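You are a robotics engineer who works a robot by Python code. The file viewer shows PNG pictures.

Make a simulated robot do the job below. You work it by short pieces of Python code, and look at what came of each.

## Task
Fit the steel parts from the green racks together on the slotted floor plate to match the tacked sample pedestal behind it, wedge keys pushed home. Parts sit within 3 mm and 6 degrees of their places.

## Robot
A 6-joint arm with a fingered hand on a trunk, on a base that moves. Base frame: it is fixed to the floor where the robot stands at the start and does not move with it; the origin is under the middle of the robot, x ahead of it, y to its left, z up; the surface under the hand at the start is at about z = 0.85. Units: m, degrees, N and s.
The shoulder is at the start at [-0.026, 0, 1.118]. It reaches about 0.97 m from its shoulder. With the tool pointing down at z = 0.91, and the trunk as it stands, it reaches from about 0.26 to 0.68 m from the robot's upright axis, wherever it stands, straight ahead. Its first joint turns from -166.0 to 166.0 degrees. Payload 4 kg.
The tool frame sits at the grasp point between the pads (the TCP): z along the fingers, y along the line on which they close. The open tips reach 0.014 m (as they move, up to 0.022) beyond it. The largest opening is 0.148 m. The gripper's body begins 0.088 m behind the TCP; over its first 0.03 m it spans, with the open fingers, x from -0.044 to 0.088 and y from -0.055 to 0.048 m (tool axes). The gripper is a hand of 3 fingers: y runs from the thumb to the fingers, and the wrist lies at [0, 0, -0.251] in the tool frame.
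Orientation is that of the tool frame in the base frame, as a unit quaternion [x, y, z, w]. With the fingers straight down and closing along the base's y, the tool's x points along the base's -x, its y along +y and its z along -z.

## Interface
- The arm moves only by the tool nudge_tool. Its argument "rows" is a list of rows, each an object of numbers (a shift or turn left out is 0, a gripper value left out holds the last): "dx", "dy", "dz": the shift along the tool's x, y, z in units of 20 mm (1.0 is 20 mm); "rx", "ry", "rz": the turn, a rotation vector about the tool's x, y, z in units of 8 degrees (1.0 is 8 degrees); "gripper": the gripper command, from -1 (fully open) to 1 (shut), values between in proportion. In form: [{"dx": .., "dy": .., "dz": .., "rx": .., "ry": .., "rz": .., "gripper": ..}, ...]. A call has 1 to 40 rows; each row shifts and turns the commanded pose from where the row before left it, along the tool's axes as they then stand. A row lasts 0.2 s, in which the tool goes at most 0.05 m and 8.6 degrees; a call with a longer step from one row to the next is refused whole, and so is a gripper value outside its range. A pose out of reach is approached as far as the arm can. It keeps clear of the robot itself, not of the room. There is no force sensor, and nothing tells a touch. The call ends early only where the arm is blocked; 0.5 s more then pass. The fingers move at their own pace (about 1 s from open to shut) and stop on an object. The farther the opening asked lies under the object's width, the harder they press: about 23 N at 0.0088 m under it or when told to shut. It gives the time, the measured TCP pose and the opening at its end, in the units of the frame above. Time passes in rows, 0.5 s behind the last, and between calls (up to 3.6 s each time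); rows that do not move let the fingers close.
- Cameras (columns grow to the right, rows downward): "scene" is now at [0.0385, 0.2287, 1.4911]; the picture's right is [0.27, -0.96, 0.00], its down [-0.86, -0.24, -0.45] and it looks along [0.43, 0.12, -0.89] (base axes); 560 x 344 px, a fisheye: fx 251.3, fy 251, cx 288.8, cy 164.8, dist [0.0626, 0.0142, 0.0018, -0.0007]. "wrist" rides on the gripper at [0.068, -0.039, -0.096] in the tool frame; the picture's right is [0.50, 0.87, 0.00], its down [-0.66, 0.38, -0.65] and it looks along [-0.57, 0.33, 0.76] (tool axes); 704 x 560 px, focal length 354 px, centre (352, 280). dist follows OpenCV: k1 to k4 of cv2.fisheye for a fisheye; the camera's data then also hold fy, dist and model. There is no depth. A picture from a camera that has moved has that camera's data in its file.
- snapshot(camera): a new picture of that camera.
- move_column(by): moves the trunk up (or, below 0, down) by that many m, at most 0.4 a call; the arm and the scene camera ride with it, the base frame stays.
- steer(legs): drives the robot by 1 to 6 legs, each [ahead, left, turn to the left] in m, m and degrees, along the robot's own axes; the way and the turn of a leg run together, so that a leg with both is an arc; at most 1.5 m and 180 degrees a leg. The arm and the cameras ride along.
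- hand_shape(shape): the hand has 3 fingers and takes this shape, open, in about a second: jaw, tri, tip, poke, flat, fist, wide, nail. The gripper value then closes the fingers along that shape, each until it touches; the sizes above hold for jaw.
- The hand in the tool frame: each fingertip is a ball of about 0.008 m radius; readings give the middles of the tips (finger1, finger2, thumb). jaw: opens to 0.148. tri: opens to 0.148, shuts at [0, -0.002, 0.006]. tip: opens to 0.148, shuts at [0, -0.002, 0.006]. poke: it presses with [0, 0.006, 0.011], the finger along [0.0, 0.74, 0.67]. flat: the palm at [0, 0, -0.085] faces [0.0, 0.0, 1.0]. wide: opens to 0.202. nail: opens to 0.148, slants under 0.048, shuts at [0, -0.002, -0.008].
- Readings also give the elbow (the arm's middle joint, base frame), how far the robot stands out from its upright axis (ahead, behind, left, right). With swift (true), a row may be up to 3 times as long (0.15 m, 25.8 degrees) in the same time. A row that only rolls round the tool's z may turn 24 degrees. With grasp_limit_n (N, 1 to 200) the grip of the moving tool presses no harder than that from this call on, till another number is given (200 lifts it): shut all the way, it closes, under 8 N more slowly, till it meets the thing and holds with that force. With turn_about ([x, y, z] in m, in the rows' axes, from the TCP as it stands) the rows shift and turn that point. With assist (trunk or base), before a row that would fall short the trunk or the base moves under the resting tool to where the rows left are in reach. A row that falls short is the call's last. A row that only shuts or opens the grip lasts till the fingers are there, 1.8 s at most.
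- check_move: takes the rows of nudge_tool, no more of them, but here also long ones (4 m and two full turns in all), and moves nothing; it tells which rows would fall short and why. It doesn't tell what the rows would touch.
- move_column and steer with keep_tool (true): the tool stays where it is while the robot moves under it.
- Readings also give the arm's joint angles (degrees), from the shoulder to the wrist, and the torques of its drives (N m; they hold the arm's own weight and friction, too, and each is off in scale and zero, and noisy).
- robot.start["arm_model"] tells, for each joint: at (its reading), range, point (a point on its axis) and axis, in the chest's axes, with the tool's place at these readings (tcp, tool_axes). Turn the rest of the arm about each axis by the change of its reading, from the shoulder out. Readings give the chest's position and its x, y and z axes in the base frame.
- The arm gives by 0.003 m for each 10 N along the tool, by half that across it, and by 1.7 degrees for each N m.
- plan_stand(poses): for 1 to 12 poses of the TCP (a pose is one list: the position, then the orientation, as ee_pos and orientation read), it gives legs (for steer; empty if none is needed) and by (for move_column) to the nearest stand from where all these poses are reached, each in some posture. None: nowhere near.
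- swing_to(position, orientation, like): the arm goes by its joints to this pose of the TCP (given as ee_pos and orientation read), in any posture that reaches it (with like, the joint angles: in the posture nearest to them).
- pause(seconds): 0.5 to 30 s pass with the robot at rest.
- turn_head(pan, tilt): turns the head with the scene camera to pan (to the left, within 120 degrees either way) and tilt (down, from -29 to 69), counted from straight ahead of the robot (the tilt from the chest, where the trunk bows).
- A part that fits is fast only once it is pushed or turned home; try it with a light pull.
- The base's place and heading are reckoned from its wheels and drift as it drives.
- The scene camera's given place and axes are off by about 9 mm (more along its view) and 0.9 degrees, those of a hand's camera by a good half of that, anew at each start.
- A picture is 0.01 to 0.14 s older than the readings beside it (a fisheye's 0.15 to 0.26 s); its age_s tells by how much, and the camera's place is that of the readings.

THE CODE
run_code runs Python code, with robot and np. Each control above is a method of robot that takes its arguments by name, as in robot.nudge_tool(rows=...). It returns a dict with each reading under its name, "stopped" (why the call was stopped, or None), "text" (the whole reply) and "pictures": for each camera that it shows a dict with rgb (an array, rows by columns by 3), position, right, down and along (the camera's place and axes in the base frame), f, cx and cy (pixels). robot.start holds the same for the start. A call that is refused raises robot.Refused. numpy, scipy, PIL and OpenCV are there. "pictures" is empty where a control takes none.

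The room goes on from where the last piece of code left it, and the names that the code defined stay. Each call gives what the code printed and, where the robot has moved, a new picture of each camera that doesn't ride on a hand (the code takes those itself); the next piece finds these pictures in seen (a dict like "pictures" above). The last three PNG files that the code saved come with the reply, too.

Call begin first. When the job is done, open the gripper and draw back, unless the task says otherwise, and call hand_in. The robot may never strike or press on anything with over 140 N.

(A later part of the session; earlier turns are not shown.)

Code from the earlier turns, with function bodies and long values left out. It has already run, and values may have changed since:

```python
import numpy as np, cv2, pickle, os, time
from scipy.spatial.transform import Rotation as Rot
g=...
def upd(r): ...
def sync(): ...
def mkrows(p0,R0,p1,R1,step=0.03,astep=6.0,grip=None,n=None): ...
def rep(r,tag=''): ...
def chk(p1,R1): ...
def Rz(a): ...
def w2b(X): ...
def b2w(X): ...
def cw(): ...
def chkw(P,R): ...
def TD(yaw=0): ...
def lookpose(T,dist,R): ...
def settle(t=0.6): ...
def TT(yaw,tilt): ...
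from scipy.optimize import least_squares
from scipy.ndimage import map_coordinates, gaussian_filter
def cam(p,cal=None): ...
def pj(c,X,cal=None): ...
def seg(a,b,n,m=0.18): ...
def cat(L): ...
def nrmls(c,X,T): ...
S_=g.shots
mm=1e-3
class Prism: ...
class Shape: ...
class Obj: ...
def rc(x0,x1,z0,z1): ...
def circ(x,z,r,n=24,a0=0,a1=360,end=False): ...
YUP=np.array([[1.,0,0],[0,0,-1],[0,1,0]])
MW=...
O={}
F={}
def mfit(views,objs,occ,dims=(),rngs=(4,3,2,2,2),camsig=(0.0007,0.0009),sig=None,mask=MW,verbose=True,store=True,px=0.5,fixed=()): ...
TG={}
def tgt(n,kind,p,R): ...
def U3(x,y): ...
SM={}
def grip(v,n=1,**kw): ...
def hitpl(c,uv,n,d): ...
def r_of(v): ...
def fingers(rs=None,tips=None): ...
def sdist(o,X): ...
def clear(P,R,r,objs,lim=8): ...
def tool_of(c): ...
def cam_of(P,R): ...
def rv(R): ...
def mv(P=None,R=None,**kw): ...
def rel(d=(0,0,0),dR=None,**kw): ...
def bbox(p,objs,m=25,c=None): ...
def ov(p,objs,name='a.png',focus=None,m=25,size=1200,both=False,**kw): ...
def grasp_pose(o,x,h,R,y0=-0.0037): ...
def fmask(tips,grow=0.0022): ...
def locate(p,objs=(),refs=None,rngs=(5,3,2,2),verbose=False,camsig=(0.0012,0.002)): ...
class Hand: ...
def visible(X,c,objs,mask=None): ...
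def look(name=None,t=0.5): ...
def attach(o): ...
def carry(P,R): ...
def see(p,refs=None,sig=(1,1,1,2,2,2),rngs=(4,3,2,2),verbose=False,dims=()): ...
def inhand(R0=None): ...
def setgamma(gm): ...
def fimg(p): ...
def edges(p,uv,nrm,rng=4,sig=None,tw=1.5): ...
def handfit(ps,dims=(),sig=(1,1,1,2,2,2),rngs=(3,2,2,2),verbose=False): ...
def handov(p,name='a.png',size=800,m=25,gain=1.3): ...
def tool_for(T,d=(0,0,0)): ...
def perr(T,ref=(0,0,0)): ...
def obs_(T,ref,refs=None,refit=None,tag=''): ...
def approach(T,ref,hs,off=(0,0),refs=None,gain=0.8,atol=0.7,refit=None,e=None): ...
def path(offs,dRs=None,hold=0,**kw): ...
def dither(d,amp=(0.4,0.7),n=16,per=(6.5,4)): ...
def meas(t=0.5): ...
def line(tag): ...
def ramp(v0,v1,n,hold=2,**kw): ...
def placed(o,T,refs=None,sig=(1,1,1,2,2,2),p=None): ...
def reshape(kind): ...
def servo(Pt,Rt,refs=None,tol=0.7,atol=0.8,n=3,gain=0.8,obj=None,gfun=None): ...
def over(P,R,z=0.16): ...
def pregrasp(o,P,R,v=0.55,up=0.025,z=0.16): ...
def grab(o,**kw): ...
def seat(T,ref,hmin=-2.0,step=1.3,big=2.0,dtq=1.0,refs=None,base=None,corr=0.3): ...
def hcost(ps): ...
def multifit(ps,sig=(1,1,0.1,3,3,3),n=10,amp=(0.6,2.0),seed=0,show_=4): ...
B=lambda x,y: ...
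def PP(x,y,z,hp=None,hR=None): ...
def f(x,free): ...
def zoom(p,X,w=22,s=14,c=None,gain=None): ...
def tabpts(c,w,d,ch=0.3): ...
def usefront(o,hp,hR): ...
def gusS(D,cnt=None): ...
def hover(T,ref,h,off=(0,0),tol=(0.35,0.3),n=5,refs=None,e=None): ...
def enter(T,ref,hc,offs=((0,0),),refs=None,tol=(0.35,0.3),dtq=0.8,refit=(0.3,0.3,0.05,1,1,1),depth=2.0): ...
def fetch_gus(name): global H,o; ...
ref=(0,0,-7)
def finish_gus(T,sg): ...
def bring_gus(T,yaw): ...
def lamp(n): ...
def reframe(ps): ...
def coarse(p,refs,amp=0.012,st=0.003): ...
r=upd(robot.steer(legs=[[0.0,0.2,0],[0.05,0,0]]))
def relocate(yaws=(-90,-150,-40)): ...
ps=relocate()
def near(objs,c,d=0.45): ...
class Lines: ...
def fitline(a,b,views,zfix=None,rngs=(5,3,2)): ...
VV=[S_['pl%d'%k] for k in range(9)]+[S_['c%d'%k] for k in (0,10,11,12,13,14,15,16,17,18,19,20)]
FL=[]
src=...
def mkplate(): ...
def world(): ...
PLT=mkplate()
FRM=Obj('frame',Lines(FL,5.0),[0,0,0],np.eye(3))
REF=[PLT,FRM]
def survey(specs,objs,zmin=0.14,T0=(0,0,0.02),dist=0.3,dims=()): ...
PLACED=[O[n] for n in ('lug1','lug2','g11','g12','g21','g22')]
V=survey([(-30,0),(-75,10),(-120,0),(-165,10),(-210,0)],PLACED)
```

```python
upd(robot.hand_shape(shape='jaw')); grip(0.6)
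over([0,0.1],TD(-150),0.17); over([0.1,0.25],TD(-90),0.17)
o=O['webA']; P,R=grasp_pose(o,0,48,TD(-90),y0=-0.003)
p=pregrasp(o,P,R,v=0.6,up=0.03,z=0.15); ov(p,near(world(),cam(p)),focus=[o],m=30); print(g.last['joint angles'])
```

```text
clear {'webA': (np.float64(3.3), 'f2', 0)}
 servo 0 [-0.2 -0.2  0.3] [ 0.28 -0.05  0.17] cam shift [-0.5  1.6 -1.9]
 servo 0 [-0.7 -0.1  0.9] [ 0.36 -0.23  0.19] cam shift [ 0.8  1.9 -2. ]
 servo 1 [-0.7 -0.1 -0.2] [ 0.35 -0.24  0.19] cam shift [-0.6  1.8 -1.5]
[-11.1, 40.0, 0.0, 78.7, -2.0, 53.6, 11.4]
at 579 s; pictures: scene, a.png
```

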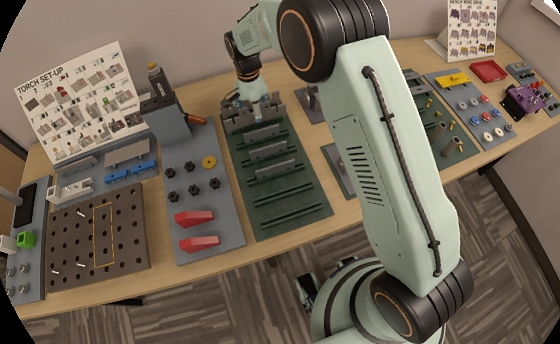

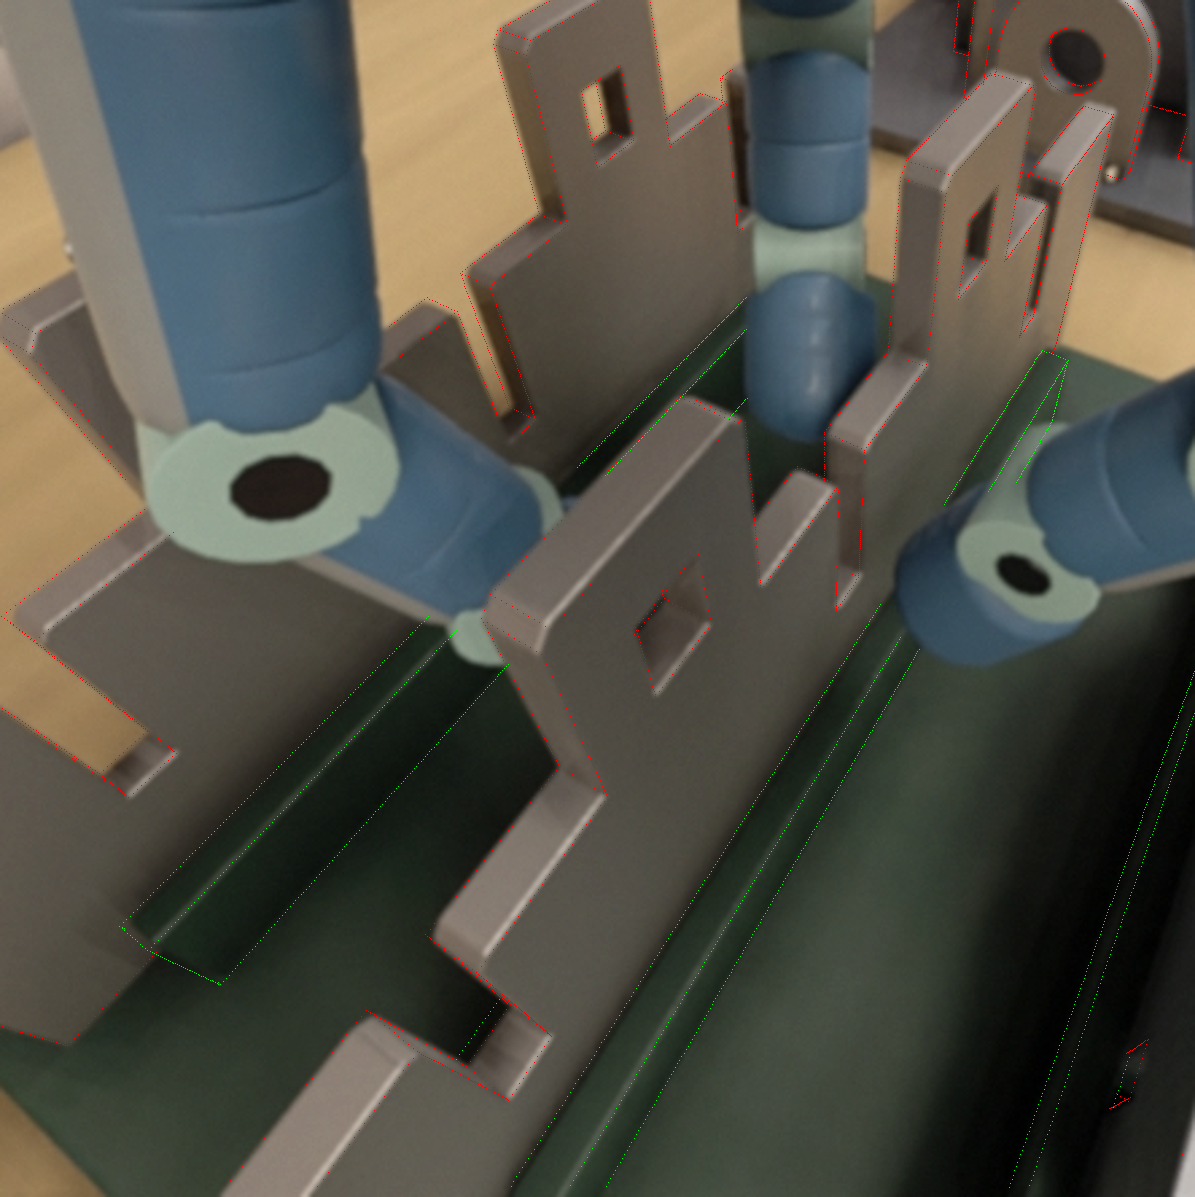

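```python
p=grab(o); handfit([p],sig=(1,1,1,2,2,2),rngs=(5,4,3,2,2)); print(inhand())
rel([0,0,0.008],step=0.003); p=look(); handfit([p],sig=(1,1,1,2,2,2),rngs=(5,4,3,2,2)); print(inhand(),g.last['fingertips'])
p=look(t=2); handfit([p],sig=(1,1,1,2,2,2),rngs=(3,2,2)); print(inhand(),g.last['joint torques'])
handov(p,'a.png',900,m=5);
```

```text
grab w 0.0046 [[0.0037, 0.0026, 0.004], [-0.0066, 0.0017, 0.0046], [-0.0001, -0.0078, 0.0052]] hp before [ 0.25 -3.1  54.18] [ 0.14 -2.89 54.06]
in hand [-0.11 -4.65 53.45] [ 0.74 -0.36  0.28] n88 r0.53 sd [0.09 0.12 0.15]
in hand [-0.8  -5.79 53.01] [ 1.89 -1.39  0.38] n102 r0.61 sd [0.11 0.13 0.13] [[0.0044, 0.0015, 0.004], [-0.0066, 0.0017, 0.0046], [-0.0001, -0.0078, 0.0052]]
in hand [-0.83 -5.7  52.97] [ 1.83 -1.44  0.35] n102 r0.70 sd [0.11 0.12 0.13] [-0.94, -25.15, 1.24, -9.42, 0.15, -0.16, 0.12]
at 585 s; pictures: scene, a.png
```

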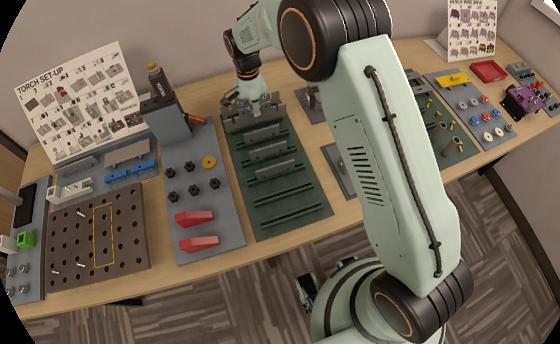

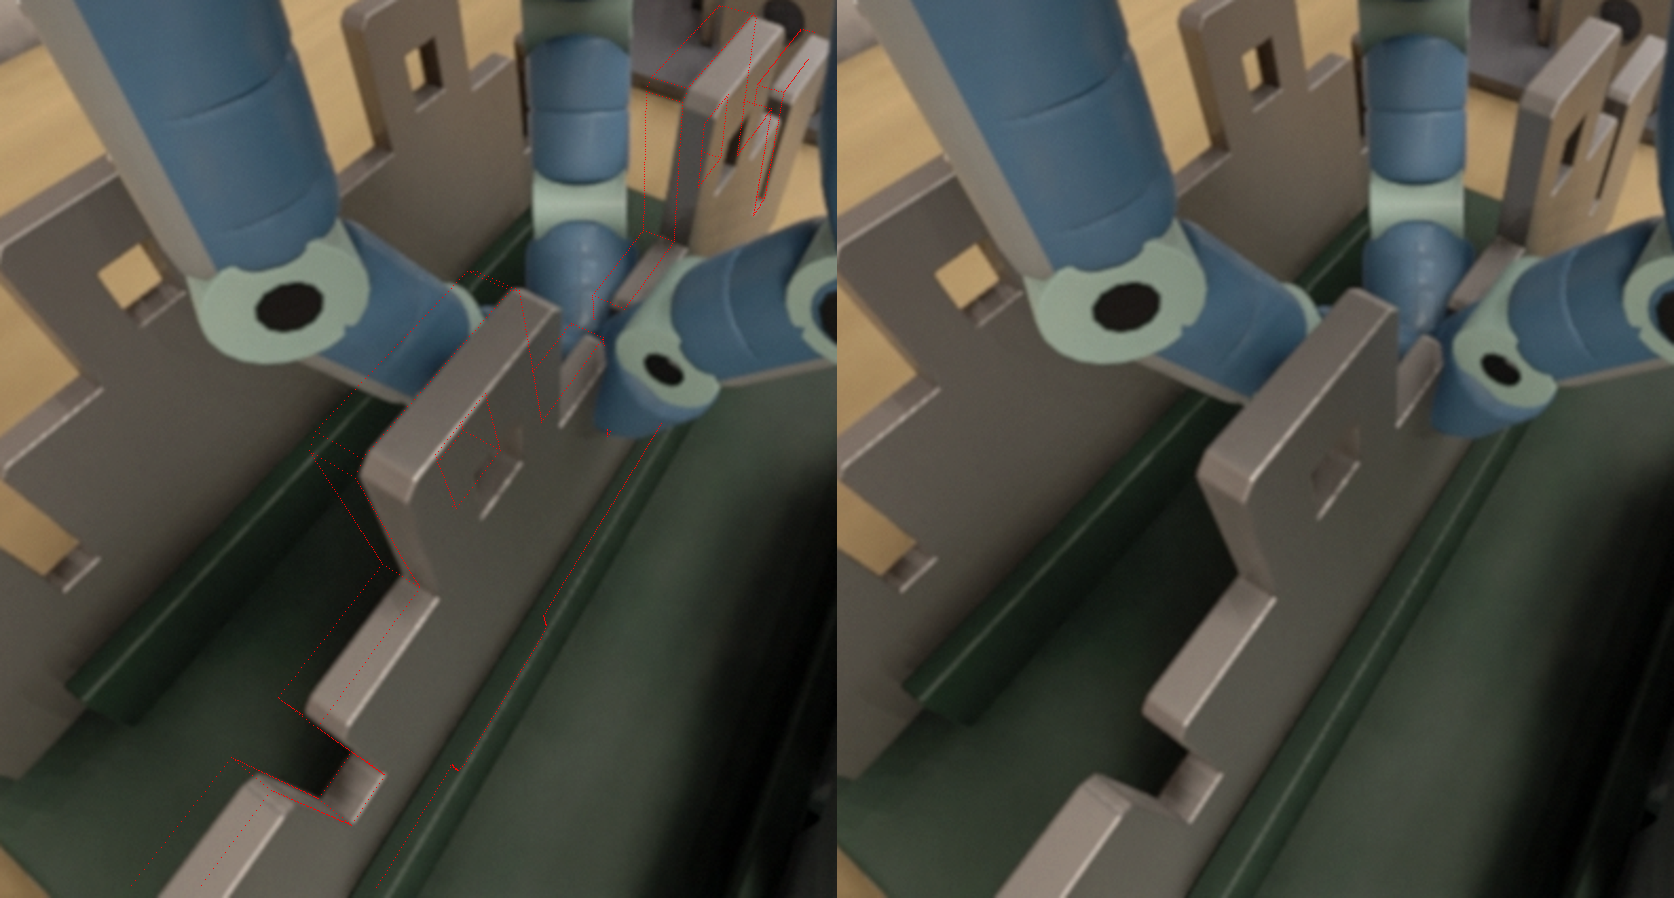

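```python
src=r'''
def grads(p,s):
    im=gaussian_filter(p['rgb'].astype(np.float32),(s,s,0)); gy,gx=np.gradient(im,axis=(0,1)); return gx*s,gy*s
def cem(ps,sd=(1.5,1.5,1.0,3,2,2),scales=(4,3,2,1.5,1),N=250,seed=0,pivot=(0,-0.003,0.006)):
    rs=np.random.RandomState(seed); ct=(g.HT,g.HR); sd=np.array(sd,float); mu=np.zeros(6); C=np.diag(sd**2); hp0,hR0=g.hp.copy(),g.hR.copy(); pv=np.array(pivot); sh=g.held.shape
    def ps_(x):
        dR=Rot.from_rotvec(np.radians(x[3:])).as_matrix(); return pv+dR@(hp0-pv)+x[:3]*mm,dR@hR0
    for s in scales:
        G_=[grads(p,s) for p in ps]; q=Obj('h',sh,*ps_(mu)); k=visible(q.pts()[0],ct,[q],ps[0]['mask'])&getattr(g.held,'use',True); Xl,Tl=sh.X[k],sh.T[k]
        for it in range(3):
            xs=rs.multivariate_normal(mu,C,N); sc=np.zeros(N)
            for i,x in enumerate(xs):
                hp,hR=ps_(x); uv,n=nrmls(ct,Xl@hR.T+hp,Tl@hR.T); iu=np.clip(np.round(uv[:,0]).astype(int),0,703); iv=np.clip(np.round(uv[:,1]).astype(int),0,559)
                for gx,gy in G_:
                    a=np.linalg.norm(gx[iv,iu]*n[:,:1]+gy[iv,iu]*n[:,1:],axis=1); b=np.linalg.norm(-gx[iv,iu]*n[:,1:]+gy[iv,iu]*n[:,:1],axis=1)
                    sc[i]+=np.sqrt(np.maximum(a-b,0)).mean()/len(G_)
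                sc[i]-=0.01*((x/sd)**2).sum()
            el=xs[np.argsort(-sc)[:N//10]]; C=0.6*np.cov(el.T)+0.25*C+np.diag((sd*0.02)**2); mu=el.mean(0)
    g.hp,g.hR=ps_(mu); return sc.max()
def gfit(ps,sd=(1.5,1.5,1.0,3,2,2),sig=(1,1,1,2,2,2),n=3):
    hp0,hR0=g.hp.copy(),g.hR.copy(); res=[]
    for i in range(n):
        g.hp,g.hR=hp0.copy(),hR0.copy(); cem(ps,sd,seed=i); handfit(ps,sig=sig,rngs=(3,2,2,2)); res.append((hcost(ps)[0],g.hp.copy(),g.hR.copy(),inhand()))
    res.sort(key=lambda r:-r[0])
    for r in res: print(round(r[0],1),r[3])
    g.hp,g.hR=res[0][1],res[0][2]
'''
open('h24.py','w').write(src); exec(src)
g.hp=g.hpre.copy(); g.hR=g.hR0.copy(); t0=time.time(); gfit([p]); print(time.time()-t0)
handov(p,'a.png',900,m=5);
```

```text
132.9 in hand [-0.55 -2.78 53.89] [-3.5  -0.82  0.11] n191 r0.27 sd [0.08 0.09 0.13]
132.9 in hand [-0.55 -2.78 53.88] [-3.5  -0.82  0.11] n191 r0.27 sd [0.08 0.09 0.13]
132.9 in hand [-0.55 -2.78 53.89] [-3.5  -0.82  0.11] n191 r0.27 sd [0.08 0.09 0.13]
7.547455072402954
at 585 s; pictures: a.png
```

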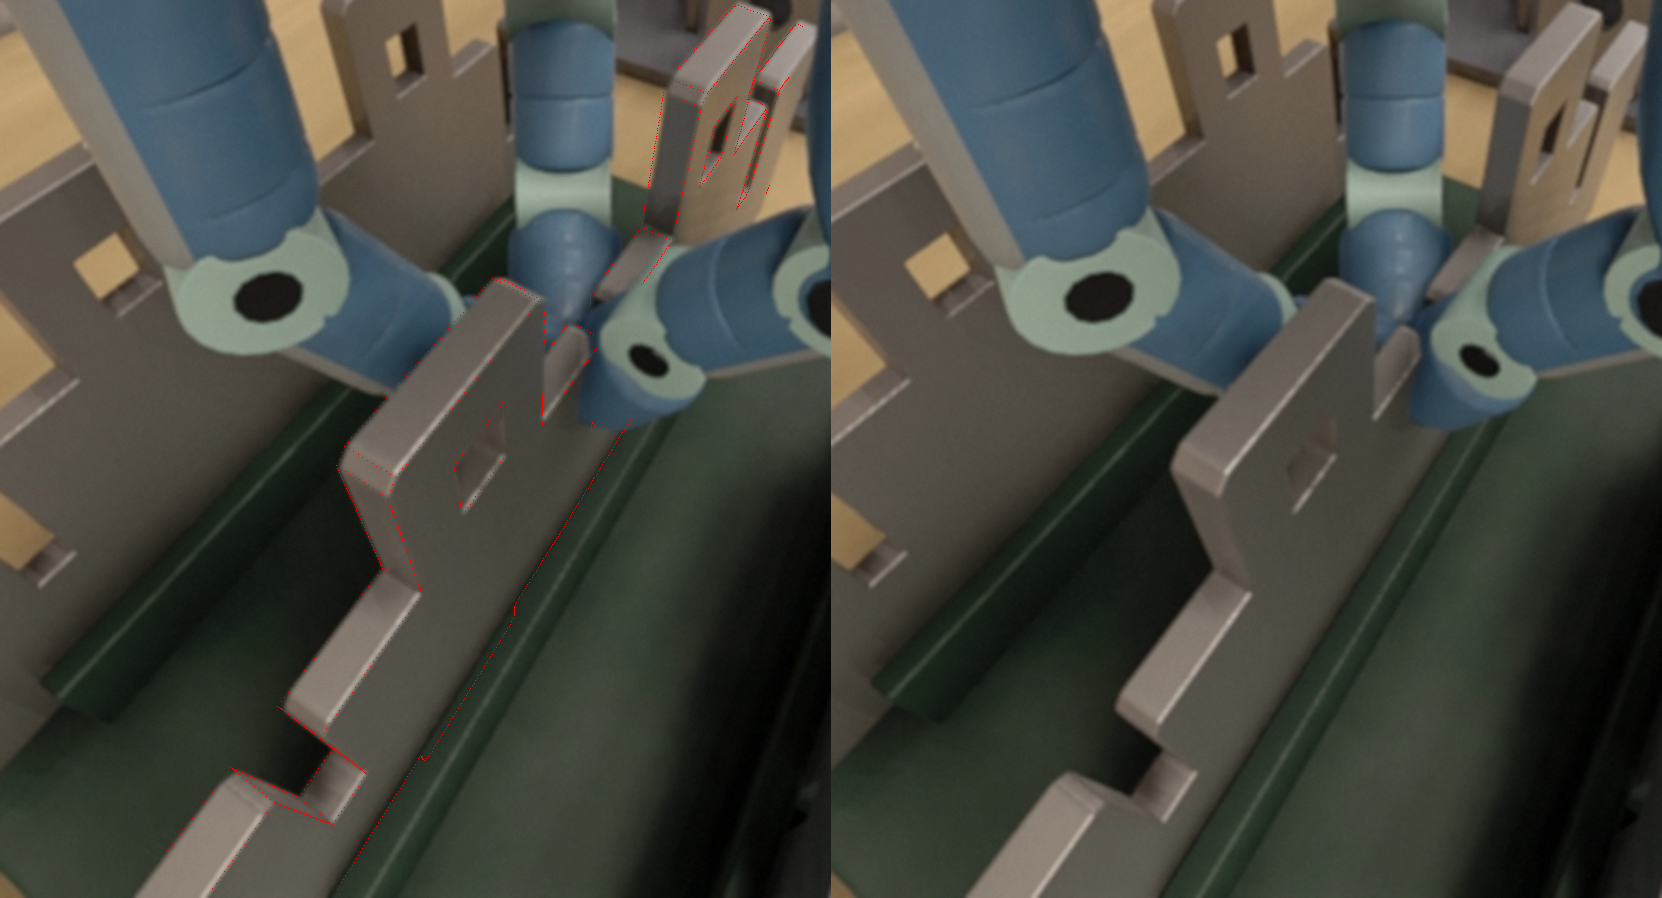

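```python
rel([0,0,0.009],step=0.003); p=look(); gfit([p],n=1); print(g.last['fingertips'])
rel([0,0,0.012],step=0.003); p=look(); gfit([p],n=1); print(g.last['fingertips'])
p=look(t=3); gfit([p],n=1)
handov(p,'a.png',900,m=5);
```

```text
152.3 in hand [-0.38 -2.38 53.85] [-4.12 -0.59  0.11] n214 r0.29 sd [0.08 0.06 0.13]
[[0.0044, 0.0015, 0.004], [-0.0066, 0.0017, 0.0046], [-0.0001, -0.0078, 0.0052]]
143.8 in hand [-0.18 -1.35 53.68] [-5.64 -0.29  0.7 ] n210 r0.26 sd [0.08 0.06 0.12]
[[0.0044, 0.0015, 0.004], [-0.0066, 0.0017, 0.0046], [-0.0001, -0.0078, 0.0052]]
144.8 in hand [-0.18 -1.34 53.67] [-5.66 -0.29  0.7 ] n212 r0.26 sd [0.08 0.06 0.12]
at 591 s; pictures: scene, a.png
```

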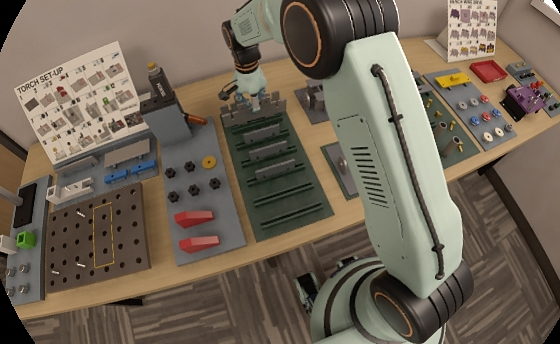

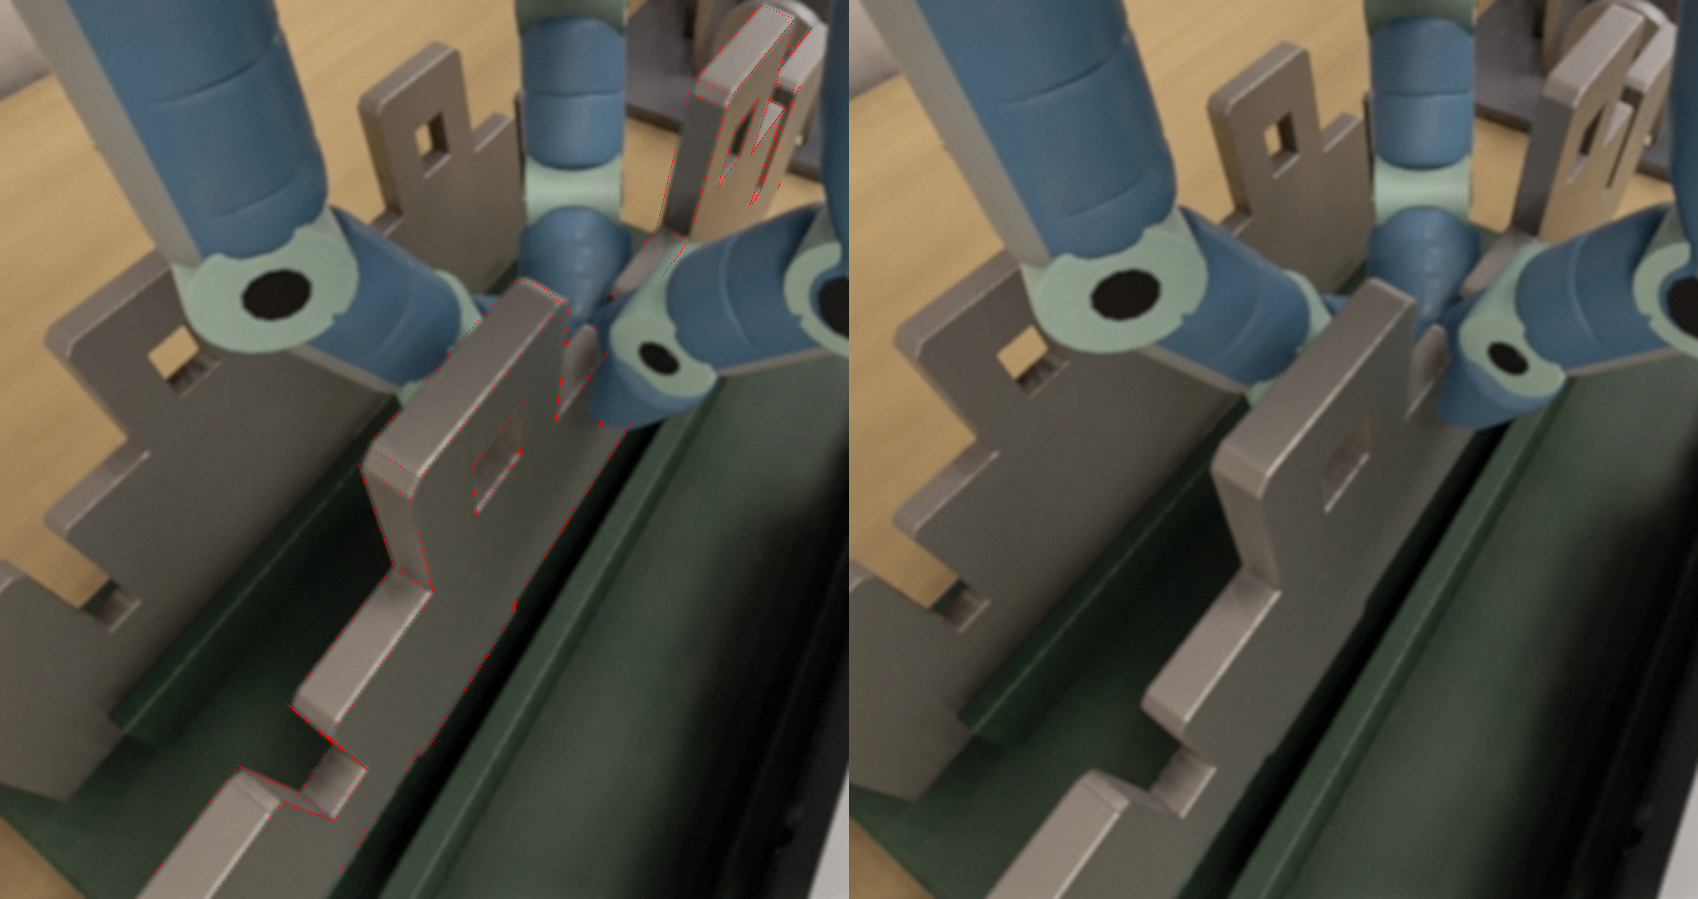

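```python
src=r'''
def smooth(P,R=None,v=0.02,a=4.0):
    """eased move for a held part"""
    p0,R0=g.cp.copy(),g.cR.copy(); p1=w2b(np.array(P,float)-g.bias); R1=R0 if R is None else g.W@R; r=Rot.from_matrix(R0.T@R1).as_rotvec()
    n=int(max(3,np.ceil(1.57*max(np.linalg.norm(p1-p0)/v,np.degrees(np.linalg.norm(r))/a)))); s=0.5-0.5*np.cos(np.pi*np.arange(1,n+1)/n); rows=[]; p,Rr=p0,R0
    t=chk(p1,R1)['text']; assert t.startswith('every'),t
    for k in s:
        pn=p0+k*(p1-p0); Rn=R0@Rot.from_rotvec(k*r).as_matrix(); rows+=mkrows(p,Rr,pn,Rn,n=1); p,Rr=pn,Rn
    for i in range(0,n,40):
        r_=upd(robot.nudge_tool(rows=rows[i:i+40]))
        if r_['stopped']: rep(r_); sync(); raise RuntimeError(r_['stopped'])
    g.cp,g.cR=p1,R1
def here(): return cw()[0]+g.bias
'''
open('h25.py','w').write(src); exec(src)
P=here(); smooth([P[0]-0.01,P[1],0.17]); smooth([0.06,0.28,0.17])
T=TG['webF']; P,R=tool_for(T,(-3,0,90)); print(rv(R@TD(-90).T)); smooth(P,R)
p=look(); gfit([p],n=2); H=[p]; carry(*tool_of(cam(p))); locate(p,[],REF+PLACED); carry(g.P,g.R); print(perr(T,ref))
ov(p,[o]+REF+PLACED,focus=[o,PLT],m=5);
```

```text
[-0.0654  6.2896  0.451 ]
112.2 in hand [-0.14 -0.1  53.54] [-7.39 -0.19  0.8 ] n186 r0.34 sd [0.09 0.08 0.13]
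112.2 in hand [-0.14 -0.1  53.54] [-7.39 -0.19  0.8 ] n186 r0.34 sd [0.09 0.08 0.13]
(array([-0.5718,  0.465 , 90.0568]), array([ 0.1786, -1.738 , -0.1815]))
at 601 s; pictures: scene, a.png
```

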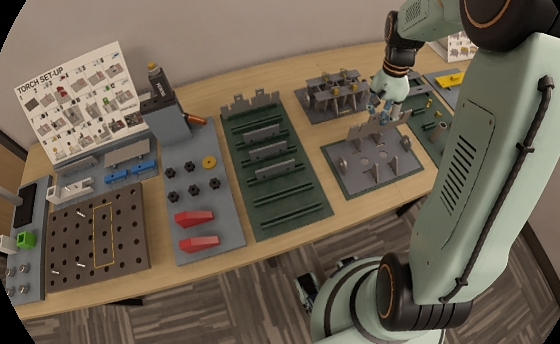

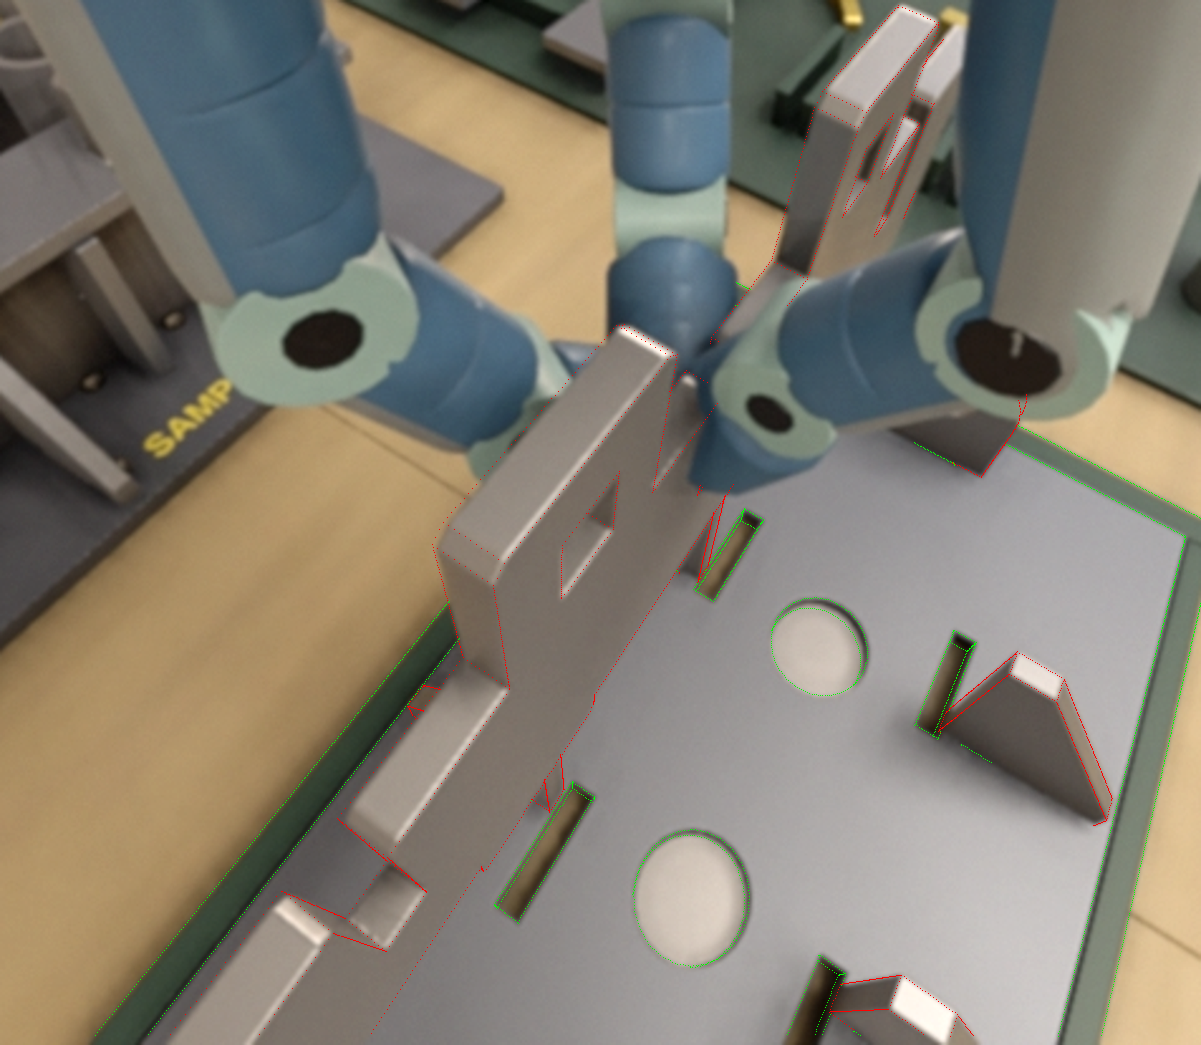

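```python
src=r'''
def track(p,sig=(0.5,1,0.2,2,1,1)):
    s0=getattr(g,'score',None); hp,hR=g.hp.copy(),g.hR.copy(); carry(g.P,g.R)
    o=g.held; o.sig=sig; p['keep']=True; p['sig']=(1e-6,1e-6)
    mfit([p],[o],near(world(),cam(p)),rngs=(4,3,2,2),verbose=False); del p['sig']; p['keep']=False; attach(o)
    if o.res[1]>0.42:
        print('  poor fit',o.res); g.hp,g.hR=hp,hR; gfit([p],n=1,sig=sig)
def obs_(T,ref,refs=None,refit=None,tag=''):
    p=look(); carry(*tool_of(cam(p))); locate(p,[],refs or g.refs); refit=refit or g.refit
    if refit: track(p,refit)
    carry(g.P,g.R); e,a=perr(T,ref); p['held']=(g.held.p.copy(),g.held.R.copy())
    Pc,Rc=cw()
    print(tag,'err',np.round(e,2),'ang',np.round(a,2),'s-c',np.round((g.P-Pc)*1000,1),'tq',g.last['joint torques'][1:4:2],inhand()[:-22] if refit else '')
    return e,a
def turn(a,ref,d=(0,0,0),**kw):
    dR=Rot.from_rotvec(np.radians(a)).as_matrix(); v=g.held.p+g.held.R@(np.array(ref,float)*mm)-g.P
    rel(np.array(d,float)*mm+v-dR@v,dR,**kw)
'''
open('h26.py','w').write(src); exec(src)
g.refs=REF+PLACED; g.refit=(0.5,1,0.2,2,1,1); ref=(0,0,-7.3)
turn([-0.15,1.2,0.15],ref,d=(-4,-0.4,-20),step=0.004); e,a=obs_(T,ref)
e,a=approach(T,ref,[45,25,14],off=(-3,0),atol=2)
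ov(g.p,[o]+REF+PLACED,focus=[o],m=5);
```

```text
err [-4.7  -0.01 69.76] ang [ 0.07 -0.79 -0.18] s-c [ 1.4 -0.1 -0.3] tq [-17.0, -7.72] in hand [-0.17 -0.02 53.57] [-7.51 -0.21  0.82] n190 r0.
start err [-4.69  0.01 69.74] ang [ 0.09 -0.79 -0.18] s-c [ 1.4 -0.1 -0.3] tq [-16.89, -7.72] in hand [-0.14 -0.02 53.59] [-7.5  -0.2   0.82] n190 r0.
h=45.0 err [-3.22  0.58 43.87] ang [ 0.   -0.95 -0.16] s-c [ 1.4  0.5 -1.3] tq [-17.71, -7.42] in hand [-0.18  0.09 53.71] [-7.65 -0.25  0.78] n204 r0.
h=25.0 err [-3.15  0.23 25.51] ang [ 0.07 -0.96 -0.19] s-c [ 1.3  0.6 -0.7] tq [-18.11, -7.05] in hand [-0.14  0.13 53.75] [-7.7  -0.21  0.8 ] n203 r0.
h=14.0 err [-2.84 -1.04 13.64] ang [-0.01 -1.03 -0.24] s-c [ 1.4 -0.4 -1.1] tq [-18.42, -7.0] in hand [-0.18  0.19 53.79] [-7.75 -0.25  0.82] n203 r0.
at 609 s; pictures: scene, a.png
```

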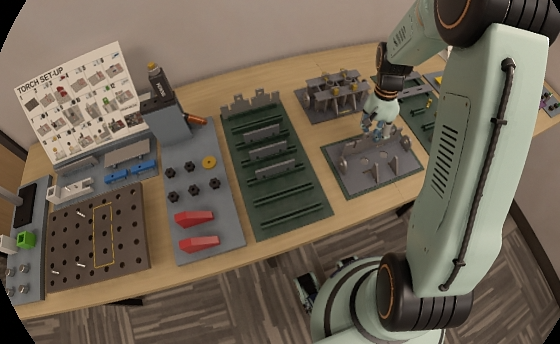

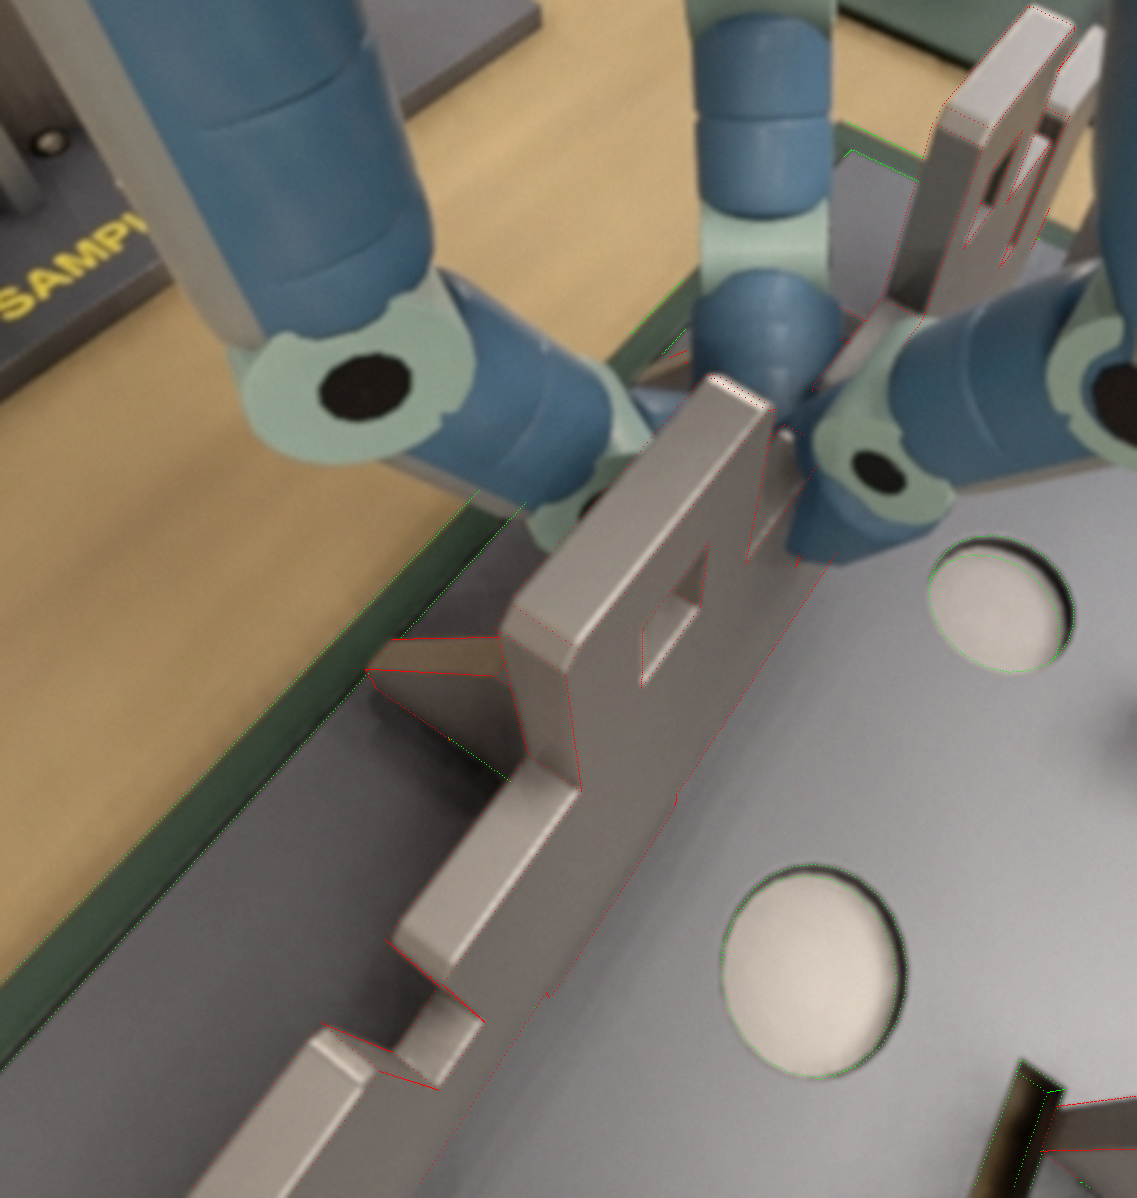

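```python
turn([0,0.4,0.2],ref,d=(2.2,0.8,-3.5),step=0.003); e,a=obs_(T,ref)
ok=enter(T,ref,7.3,offs=[(0,0)],tol=(0.3,0.4),refit=None)
ov(g.p,[o]+REF+PLACED,focus=[o],m=5);
```

```text
err [ 0.47 -0.36 10.33] ang [-0.28 -0.64  0.25] s-c [ 2.5 -0.3 -0.9] tq [-18.53, -7.0] in hand [-0.17  0.36 53.79] [-7.92 -0.26  0.82] n203 r0.
hover err [-0.55 -0.09  8.43] ang [-0.25 -0.52  0.25] s-c [ 1.9 -0.3 -1.2] tq [-18.52, -7.01] in hand [-0.16  0.22 53.82] [-7.81 -0.25  0.83] n206 r0.
hover err [-0.55 -0.08  8.42] ang [-0.25 -0.52  0.25] s-c [ 1.6 -0.3 -1.2] tq [-18.41, -6.97] in hand [-0.15  0.21 53.83] [-7.81 -0.25  0.83] n206 r0.
hover err [-0.56 -0.09  8.41] ang [-0.24 -0.52  0.24] s-c [ 1.2 -0.4 -1.2] tq [-18.47, -6.82] in hand [-0.15  0.21 53.84] [-7.8  -0.24  0.84] n203 r0.
  poor fit (195, 0.42292075485378)
113.7 in hand [-0.12  0.05 53.56] [-7.77 -0.24  0.83] n197 r0.43 sd [0.08 0.1  0.11]
hover err [-0.22  0.77  8.78] ang [-0.24 -0.47  0.24] s-c [ 1.2  0.4 -1.1] tq [-18.52, -6.91] in hand [-0.12  0.05 53.56] [-7.77 -0.24  0.83] n197 r0.
hover err [-0.4  -0.3   8.79] ang [-0.24 -0.53  0.24] s-c [ 0.8 -0.1 -1. ] tq [-18.47, -6.9] in hand [-0.14  0.13 53.62] [-7.82 -0.24  0.83] n192 r0.
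 down err [-0.31 -0.43  7.26] ang [-0.24 -0.54  0.22] s-c [ 0.9 -0.3 -1.2] tq [-18.51, -6.94] in hand [-0.12  0.17 53.72] [-7.82 -0.23  0.84] n193 r0.
 down err [-0.15 -0.53  6.34] ang [-0.27 -0.6   0.2 ] s-c [ 1.  -0.4 -0.7] tq [-18.46, -6.75] in hand [-0.14  0.22 53.76] [-7.87 -0.26  0.86] n189 r0.
 down err [0.28 0.24 5.38] ang [-0.3  -0.53  0.17] s-c [ 1.5  0.4 -0.4] tq [-18.73, -6.92] in hand [-0.17  0.22 53.81] [-7.84 -0.31  0.89] n189 r0.
 down err [0.39 0.07 3.48] ang [-0.31 -0.49  0.07] s-c [ 1.6  0.3 -1. ] tq [-18.66, -7.01] in hand [-0.15  0.2  53.82] [-7.79 -0.29  0.99] n188 r0.
entered
at 619 s; pictures: scene, a.png
```

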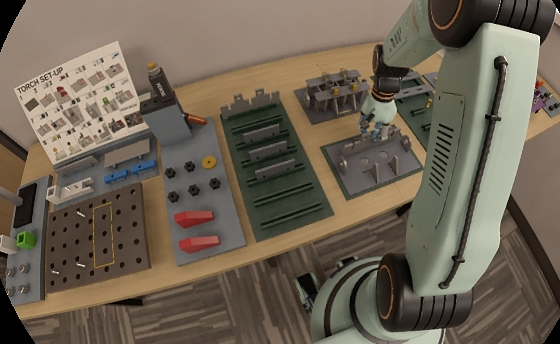

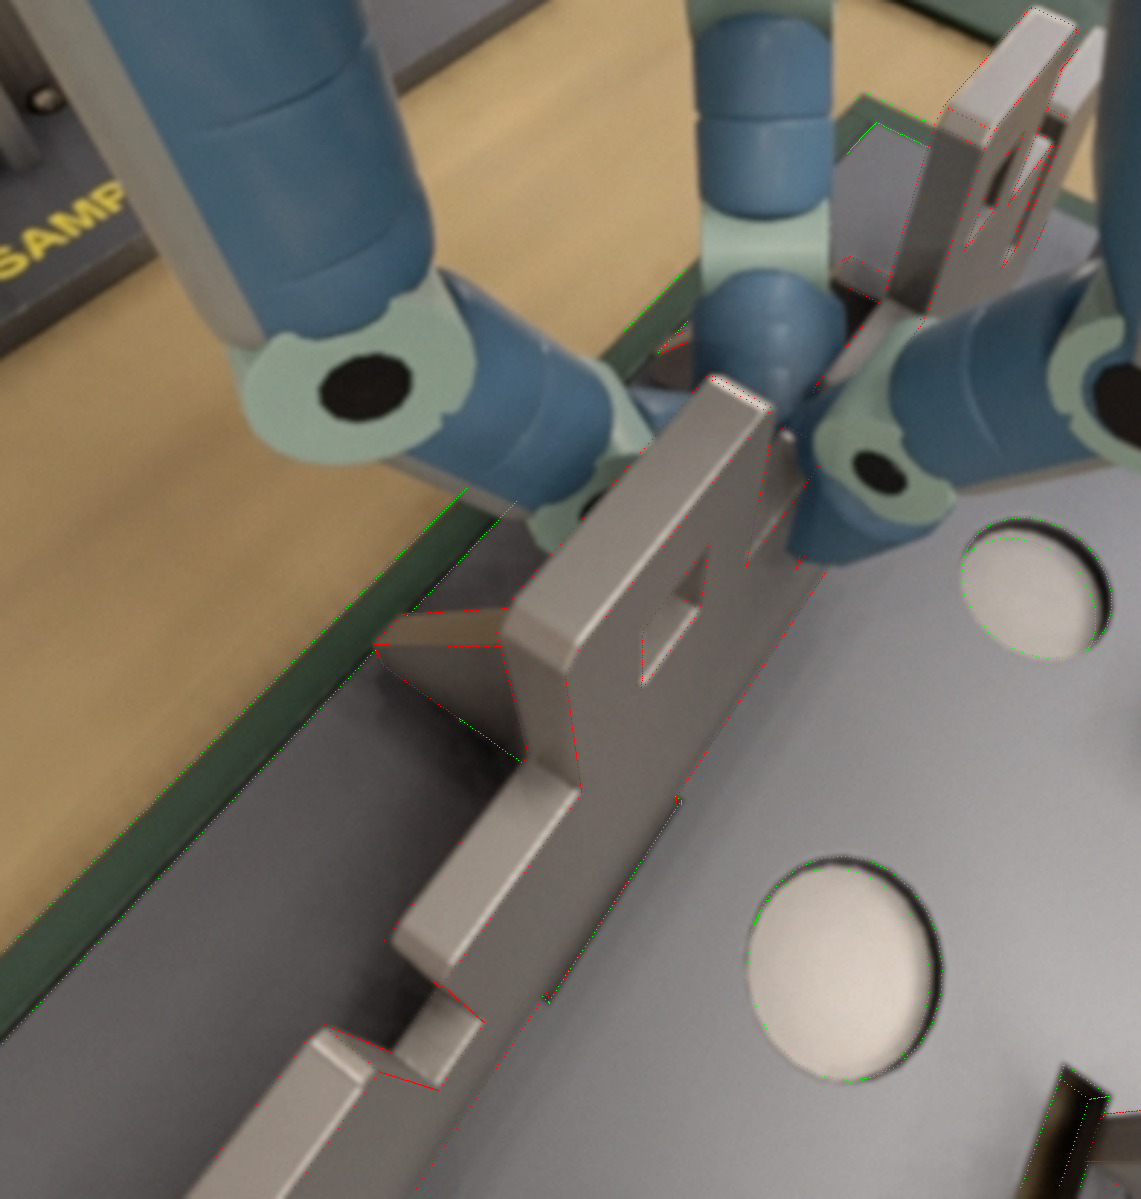

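```python
e=seat(T,ref,base=g.base,dtq=1.8)
assert e[2]<0.8
r=grip(0.62,n=3); p=placed(o,T,refs=g.refs,sig=(1,1,0.3,0.3,3,1))
ov(g.p,[o]+REF+PLACED,focus=[o],m=5);
```

```text
seat 1.5 err [-0.05  0.14  2.61] ang [-0.46 -0.93 -0.01] s-c [0.9 0.5 0.1] tq [-18.58, -6.75] in hand [-0.28  0.5  53.76] [-8.2  -0.45  1.08] n181 r0.
seat 0.2 err [ 0.14 -0.07  0.65] ang [-0.46 -0.86  0.11] s-c [ 1.1  0.3 -0.5] tq [-18.78, -6.64] in hand [-0.26  0.47 53.77] [-8.14 -0.45  0.96] n183 r0.
seat -1.1 err [ 0.16  0.05 -0.22] ang [-0.21 -0.82  0.12] s-c [ 1.2  0.2 -0.1] tq [-18.38, -6.72] in hand [-0.09  0.42 53.78] [-8.09 -0.22  0.94] n163 r0.
seat -2.4 err [ 0.18  0.08 -0.24] ang [-0.19 -0.74  0.11] s-c [1.3 0.2 1.2] tq [-17.3, -6.3] in hand [-0.05  0.41 53.76] [-8.05 -0.18  0.94] n162 r0.
webA -> webF off [ 0.01 -0.28 -0.01] ang [-0.05 -0.7  -0.01] (254, 0.2861374311941476) sd [0.07 0.07 0.12]
at 625 s; pictures: scene, a.png
```

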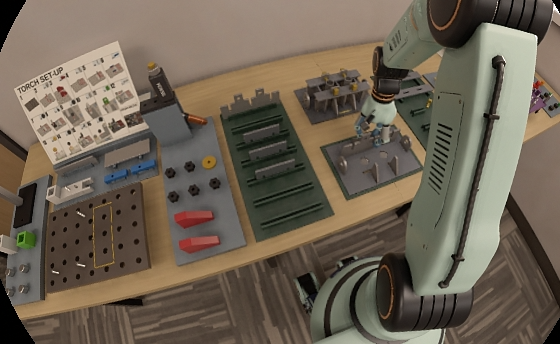

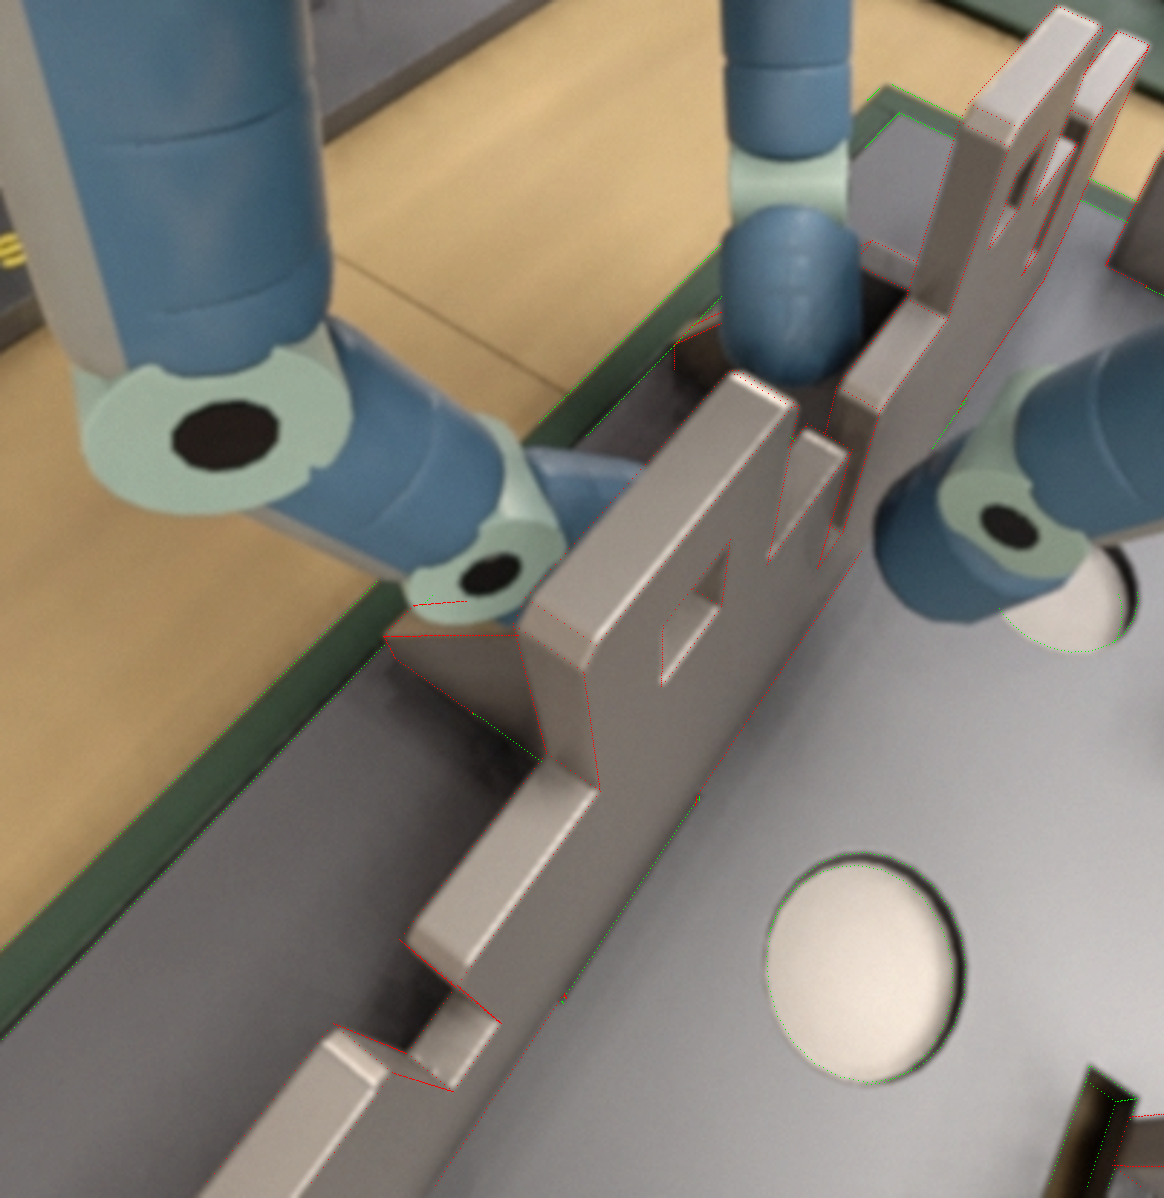

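```python
print([clear(g.P+[0,0,z],g.R,r_of(0.62),world(),6) for z in (0,0.015,0.03,0.045)])
rel([0,0,0.06],step=0.008); p=placed(o,T,refs=g.refs,sig=(1,1,0.3,0.3,3,1))
over([0.05,0.2],TD(-90),0.17); over([0.2,0.3],TD(-90),0.17)
o=O['webB']; P,R=grasp_pose(o,0,48,TD(-90),y0=-0.0035)
p=pregrasp(o,P,R,v=0.6,up=0.03,z=0.14); ov(p,near(world(),cam(p)),focus=[o],m=30,size=900); print(g.last['joint angles'])
```

```text
[{'webA': (np.float64(4.6), 'th', 0), 'g11': (np.float64(1.0), 'f1', 4), 'g12': (np.float64(1.5), 'f2', 3)}, {'webA': (np.float64(5.2), 'th', 0)}, {}, {}]
webA -> webF off [-0.04 -0.32 -0.11] ang [-0.09  0.05  0.  ] (238, 0.33592129464974185) sd [0.1  0.11 0.18]
clear {'webB': (np.float64(3.8), 'f2', 0)}
 servo 0 [-0.7  0.8 -0.8] [0.11 0.37 0.06] cam shift [0.2 1.9 1. ]
 servo 1 [-0.6 -0.3  1.4] [0.48 0.22 0.13] cam shift [-0.5  3.3 -2. ]
 servo 0 [-0.9 -1.2  1.7] [0.39 0.33 0.22] cam shift [-0.3  3.1 -1.6]
 servo 1 [-0.1  0.1 -0.2] [0.35 0.3  0.17] cam shift [-0.5  2.1 -1.3]
[-10.0, 50.5, 0.0, 57.4, -1.5, 64.1, 9.7]
at 640 s; pictures: scene, a.png
```

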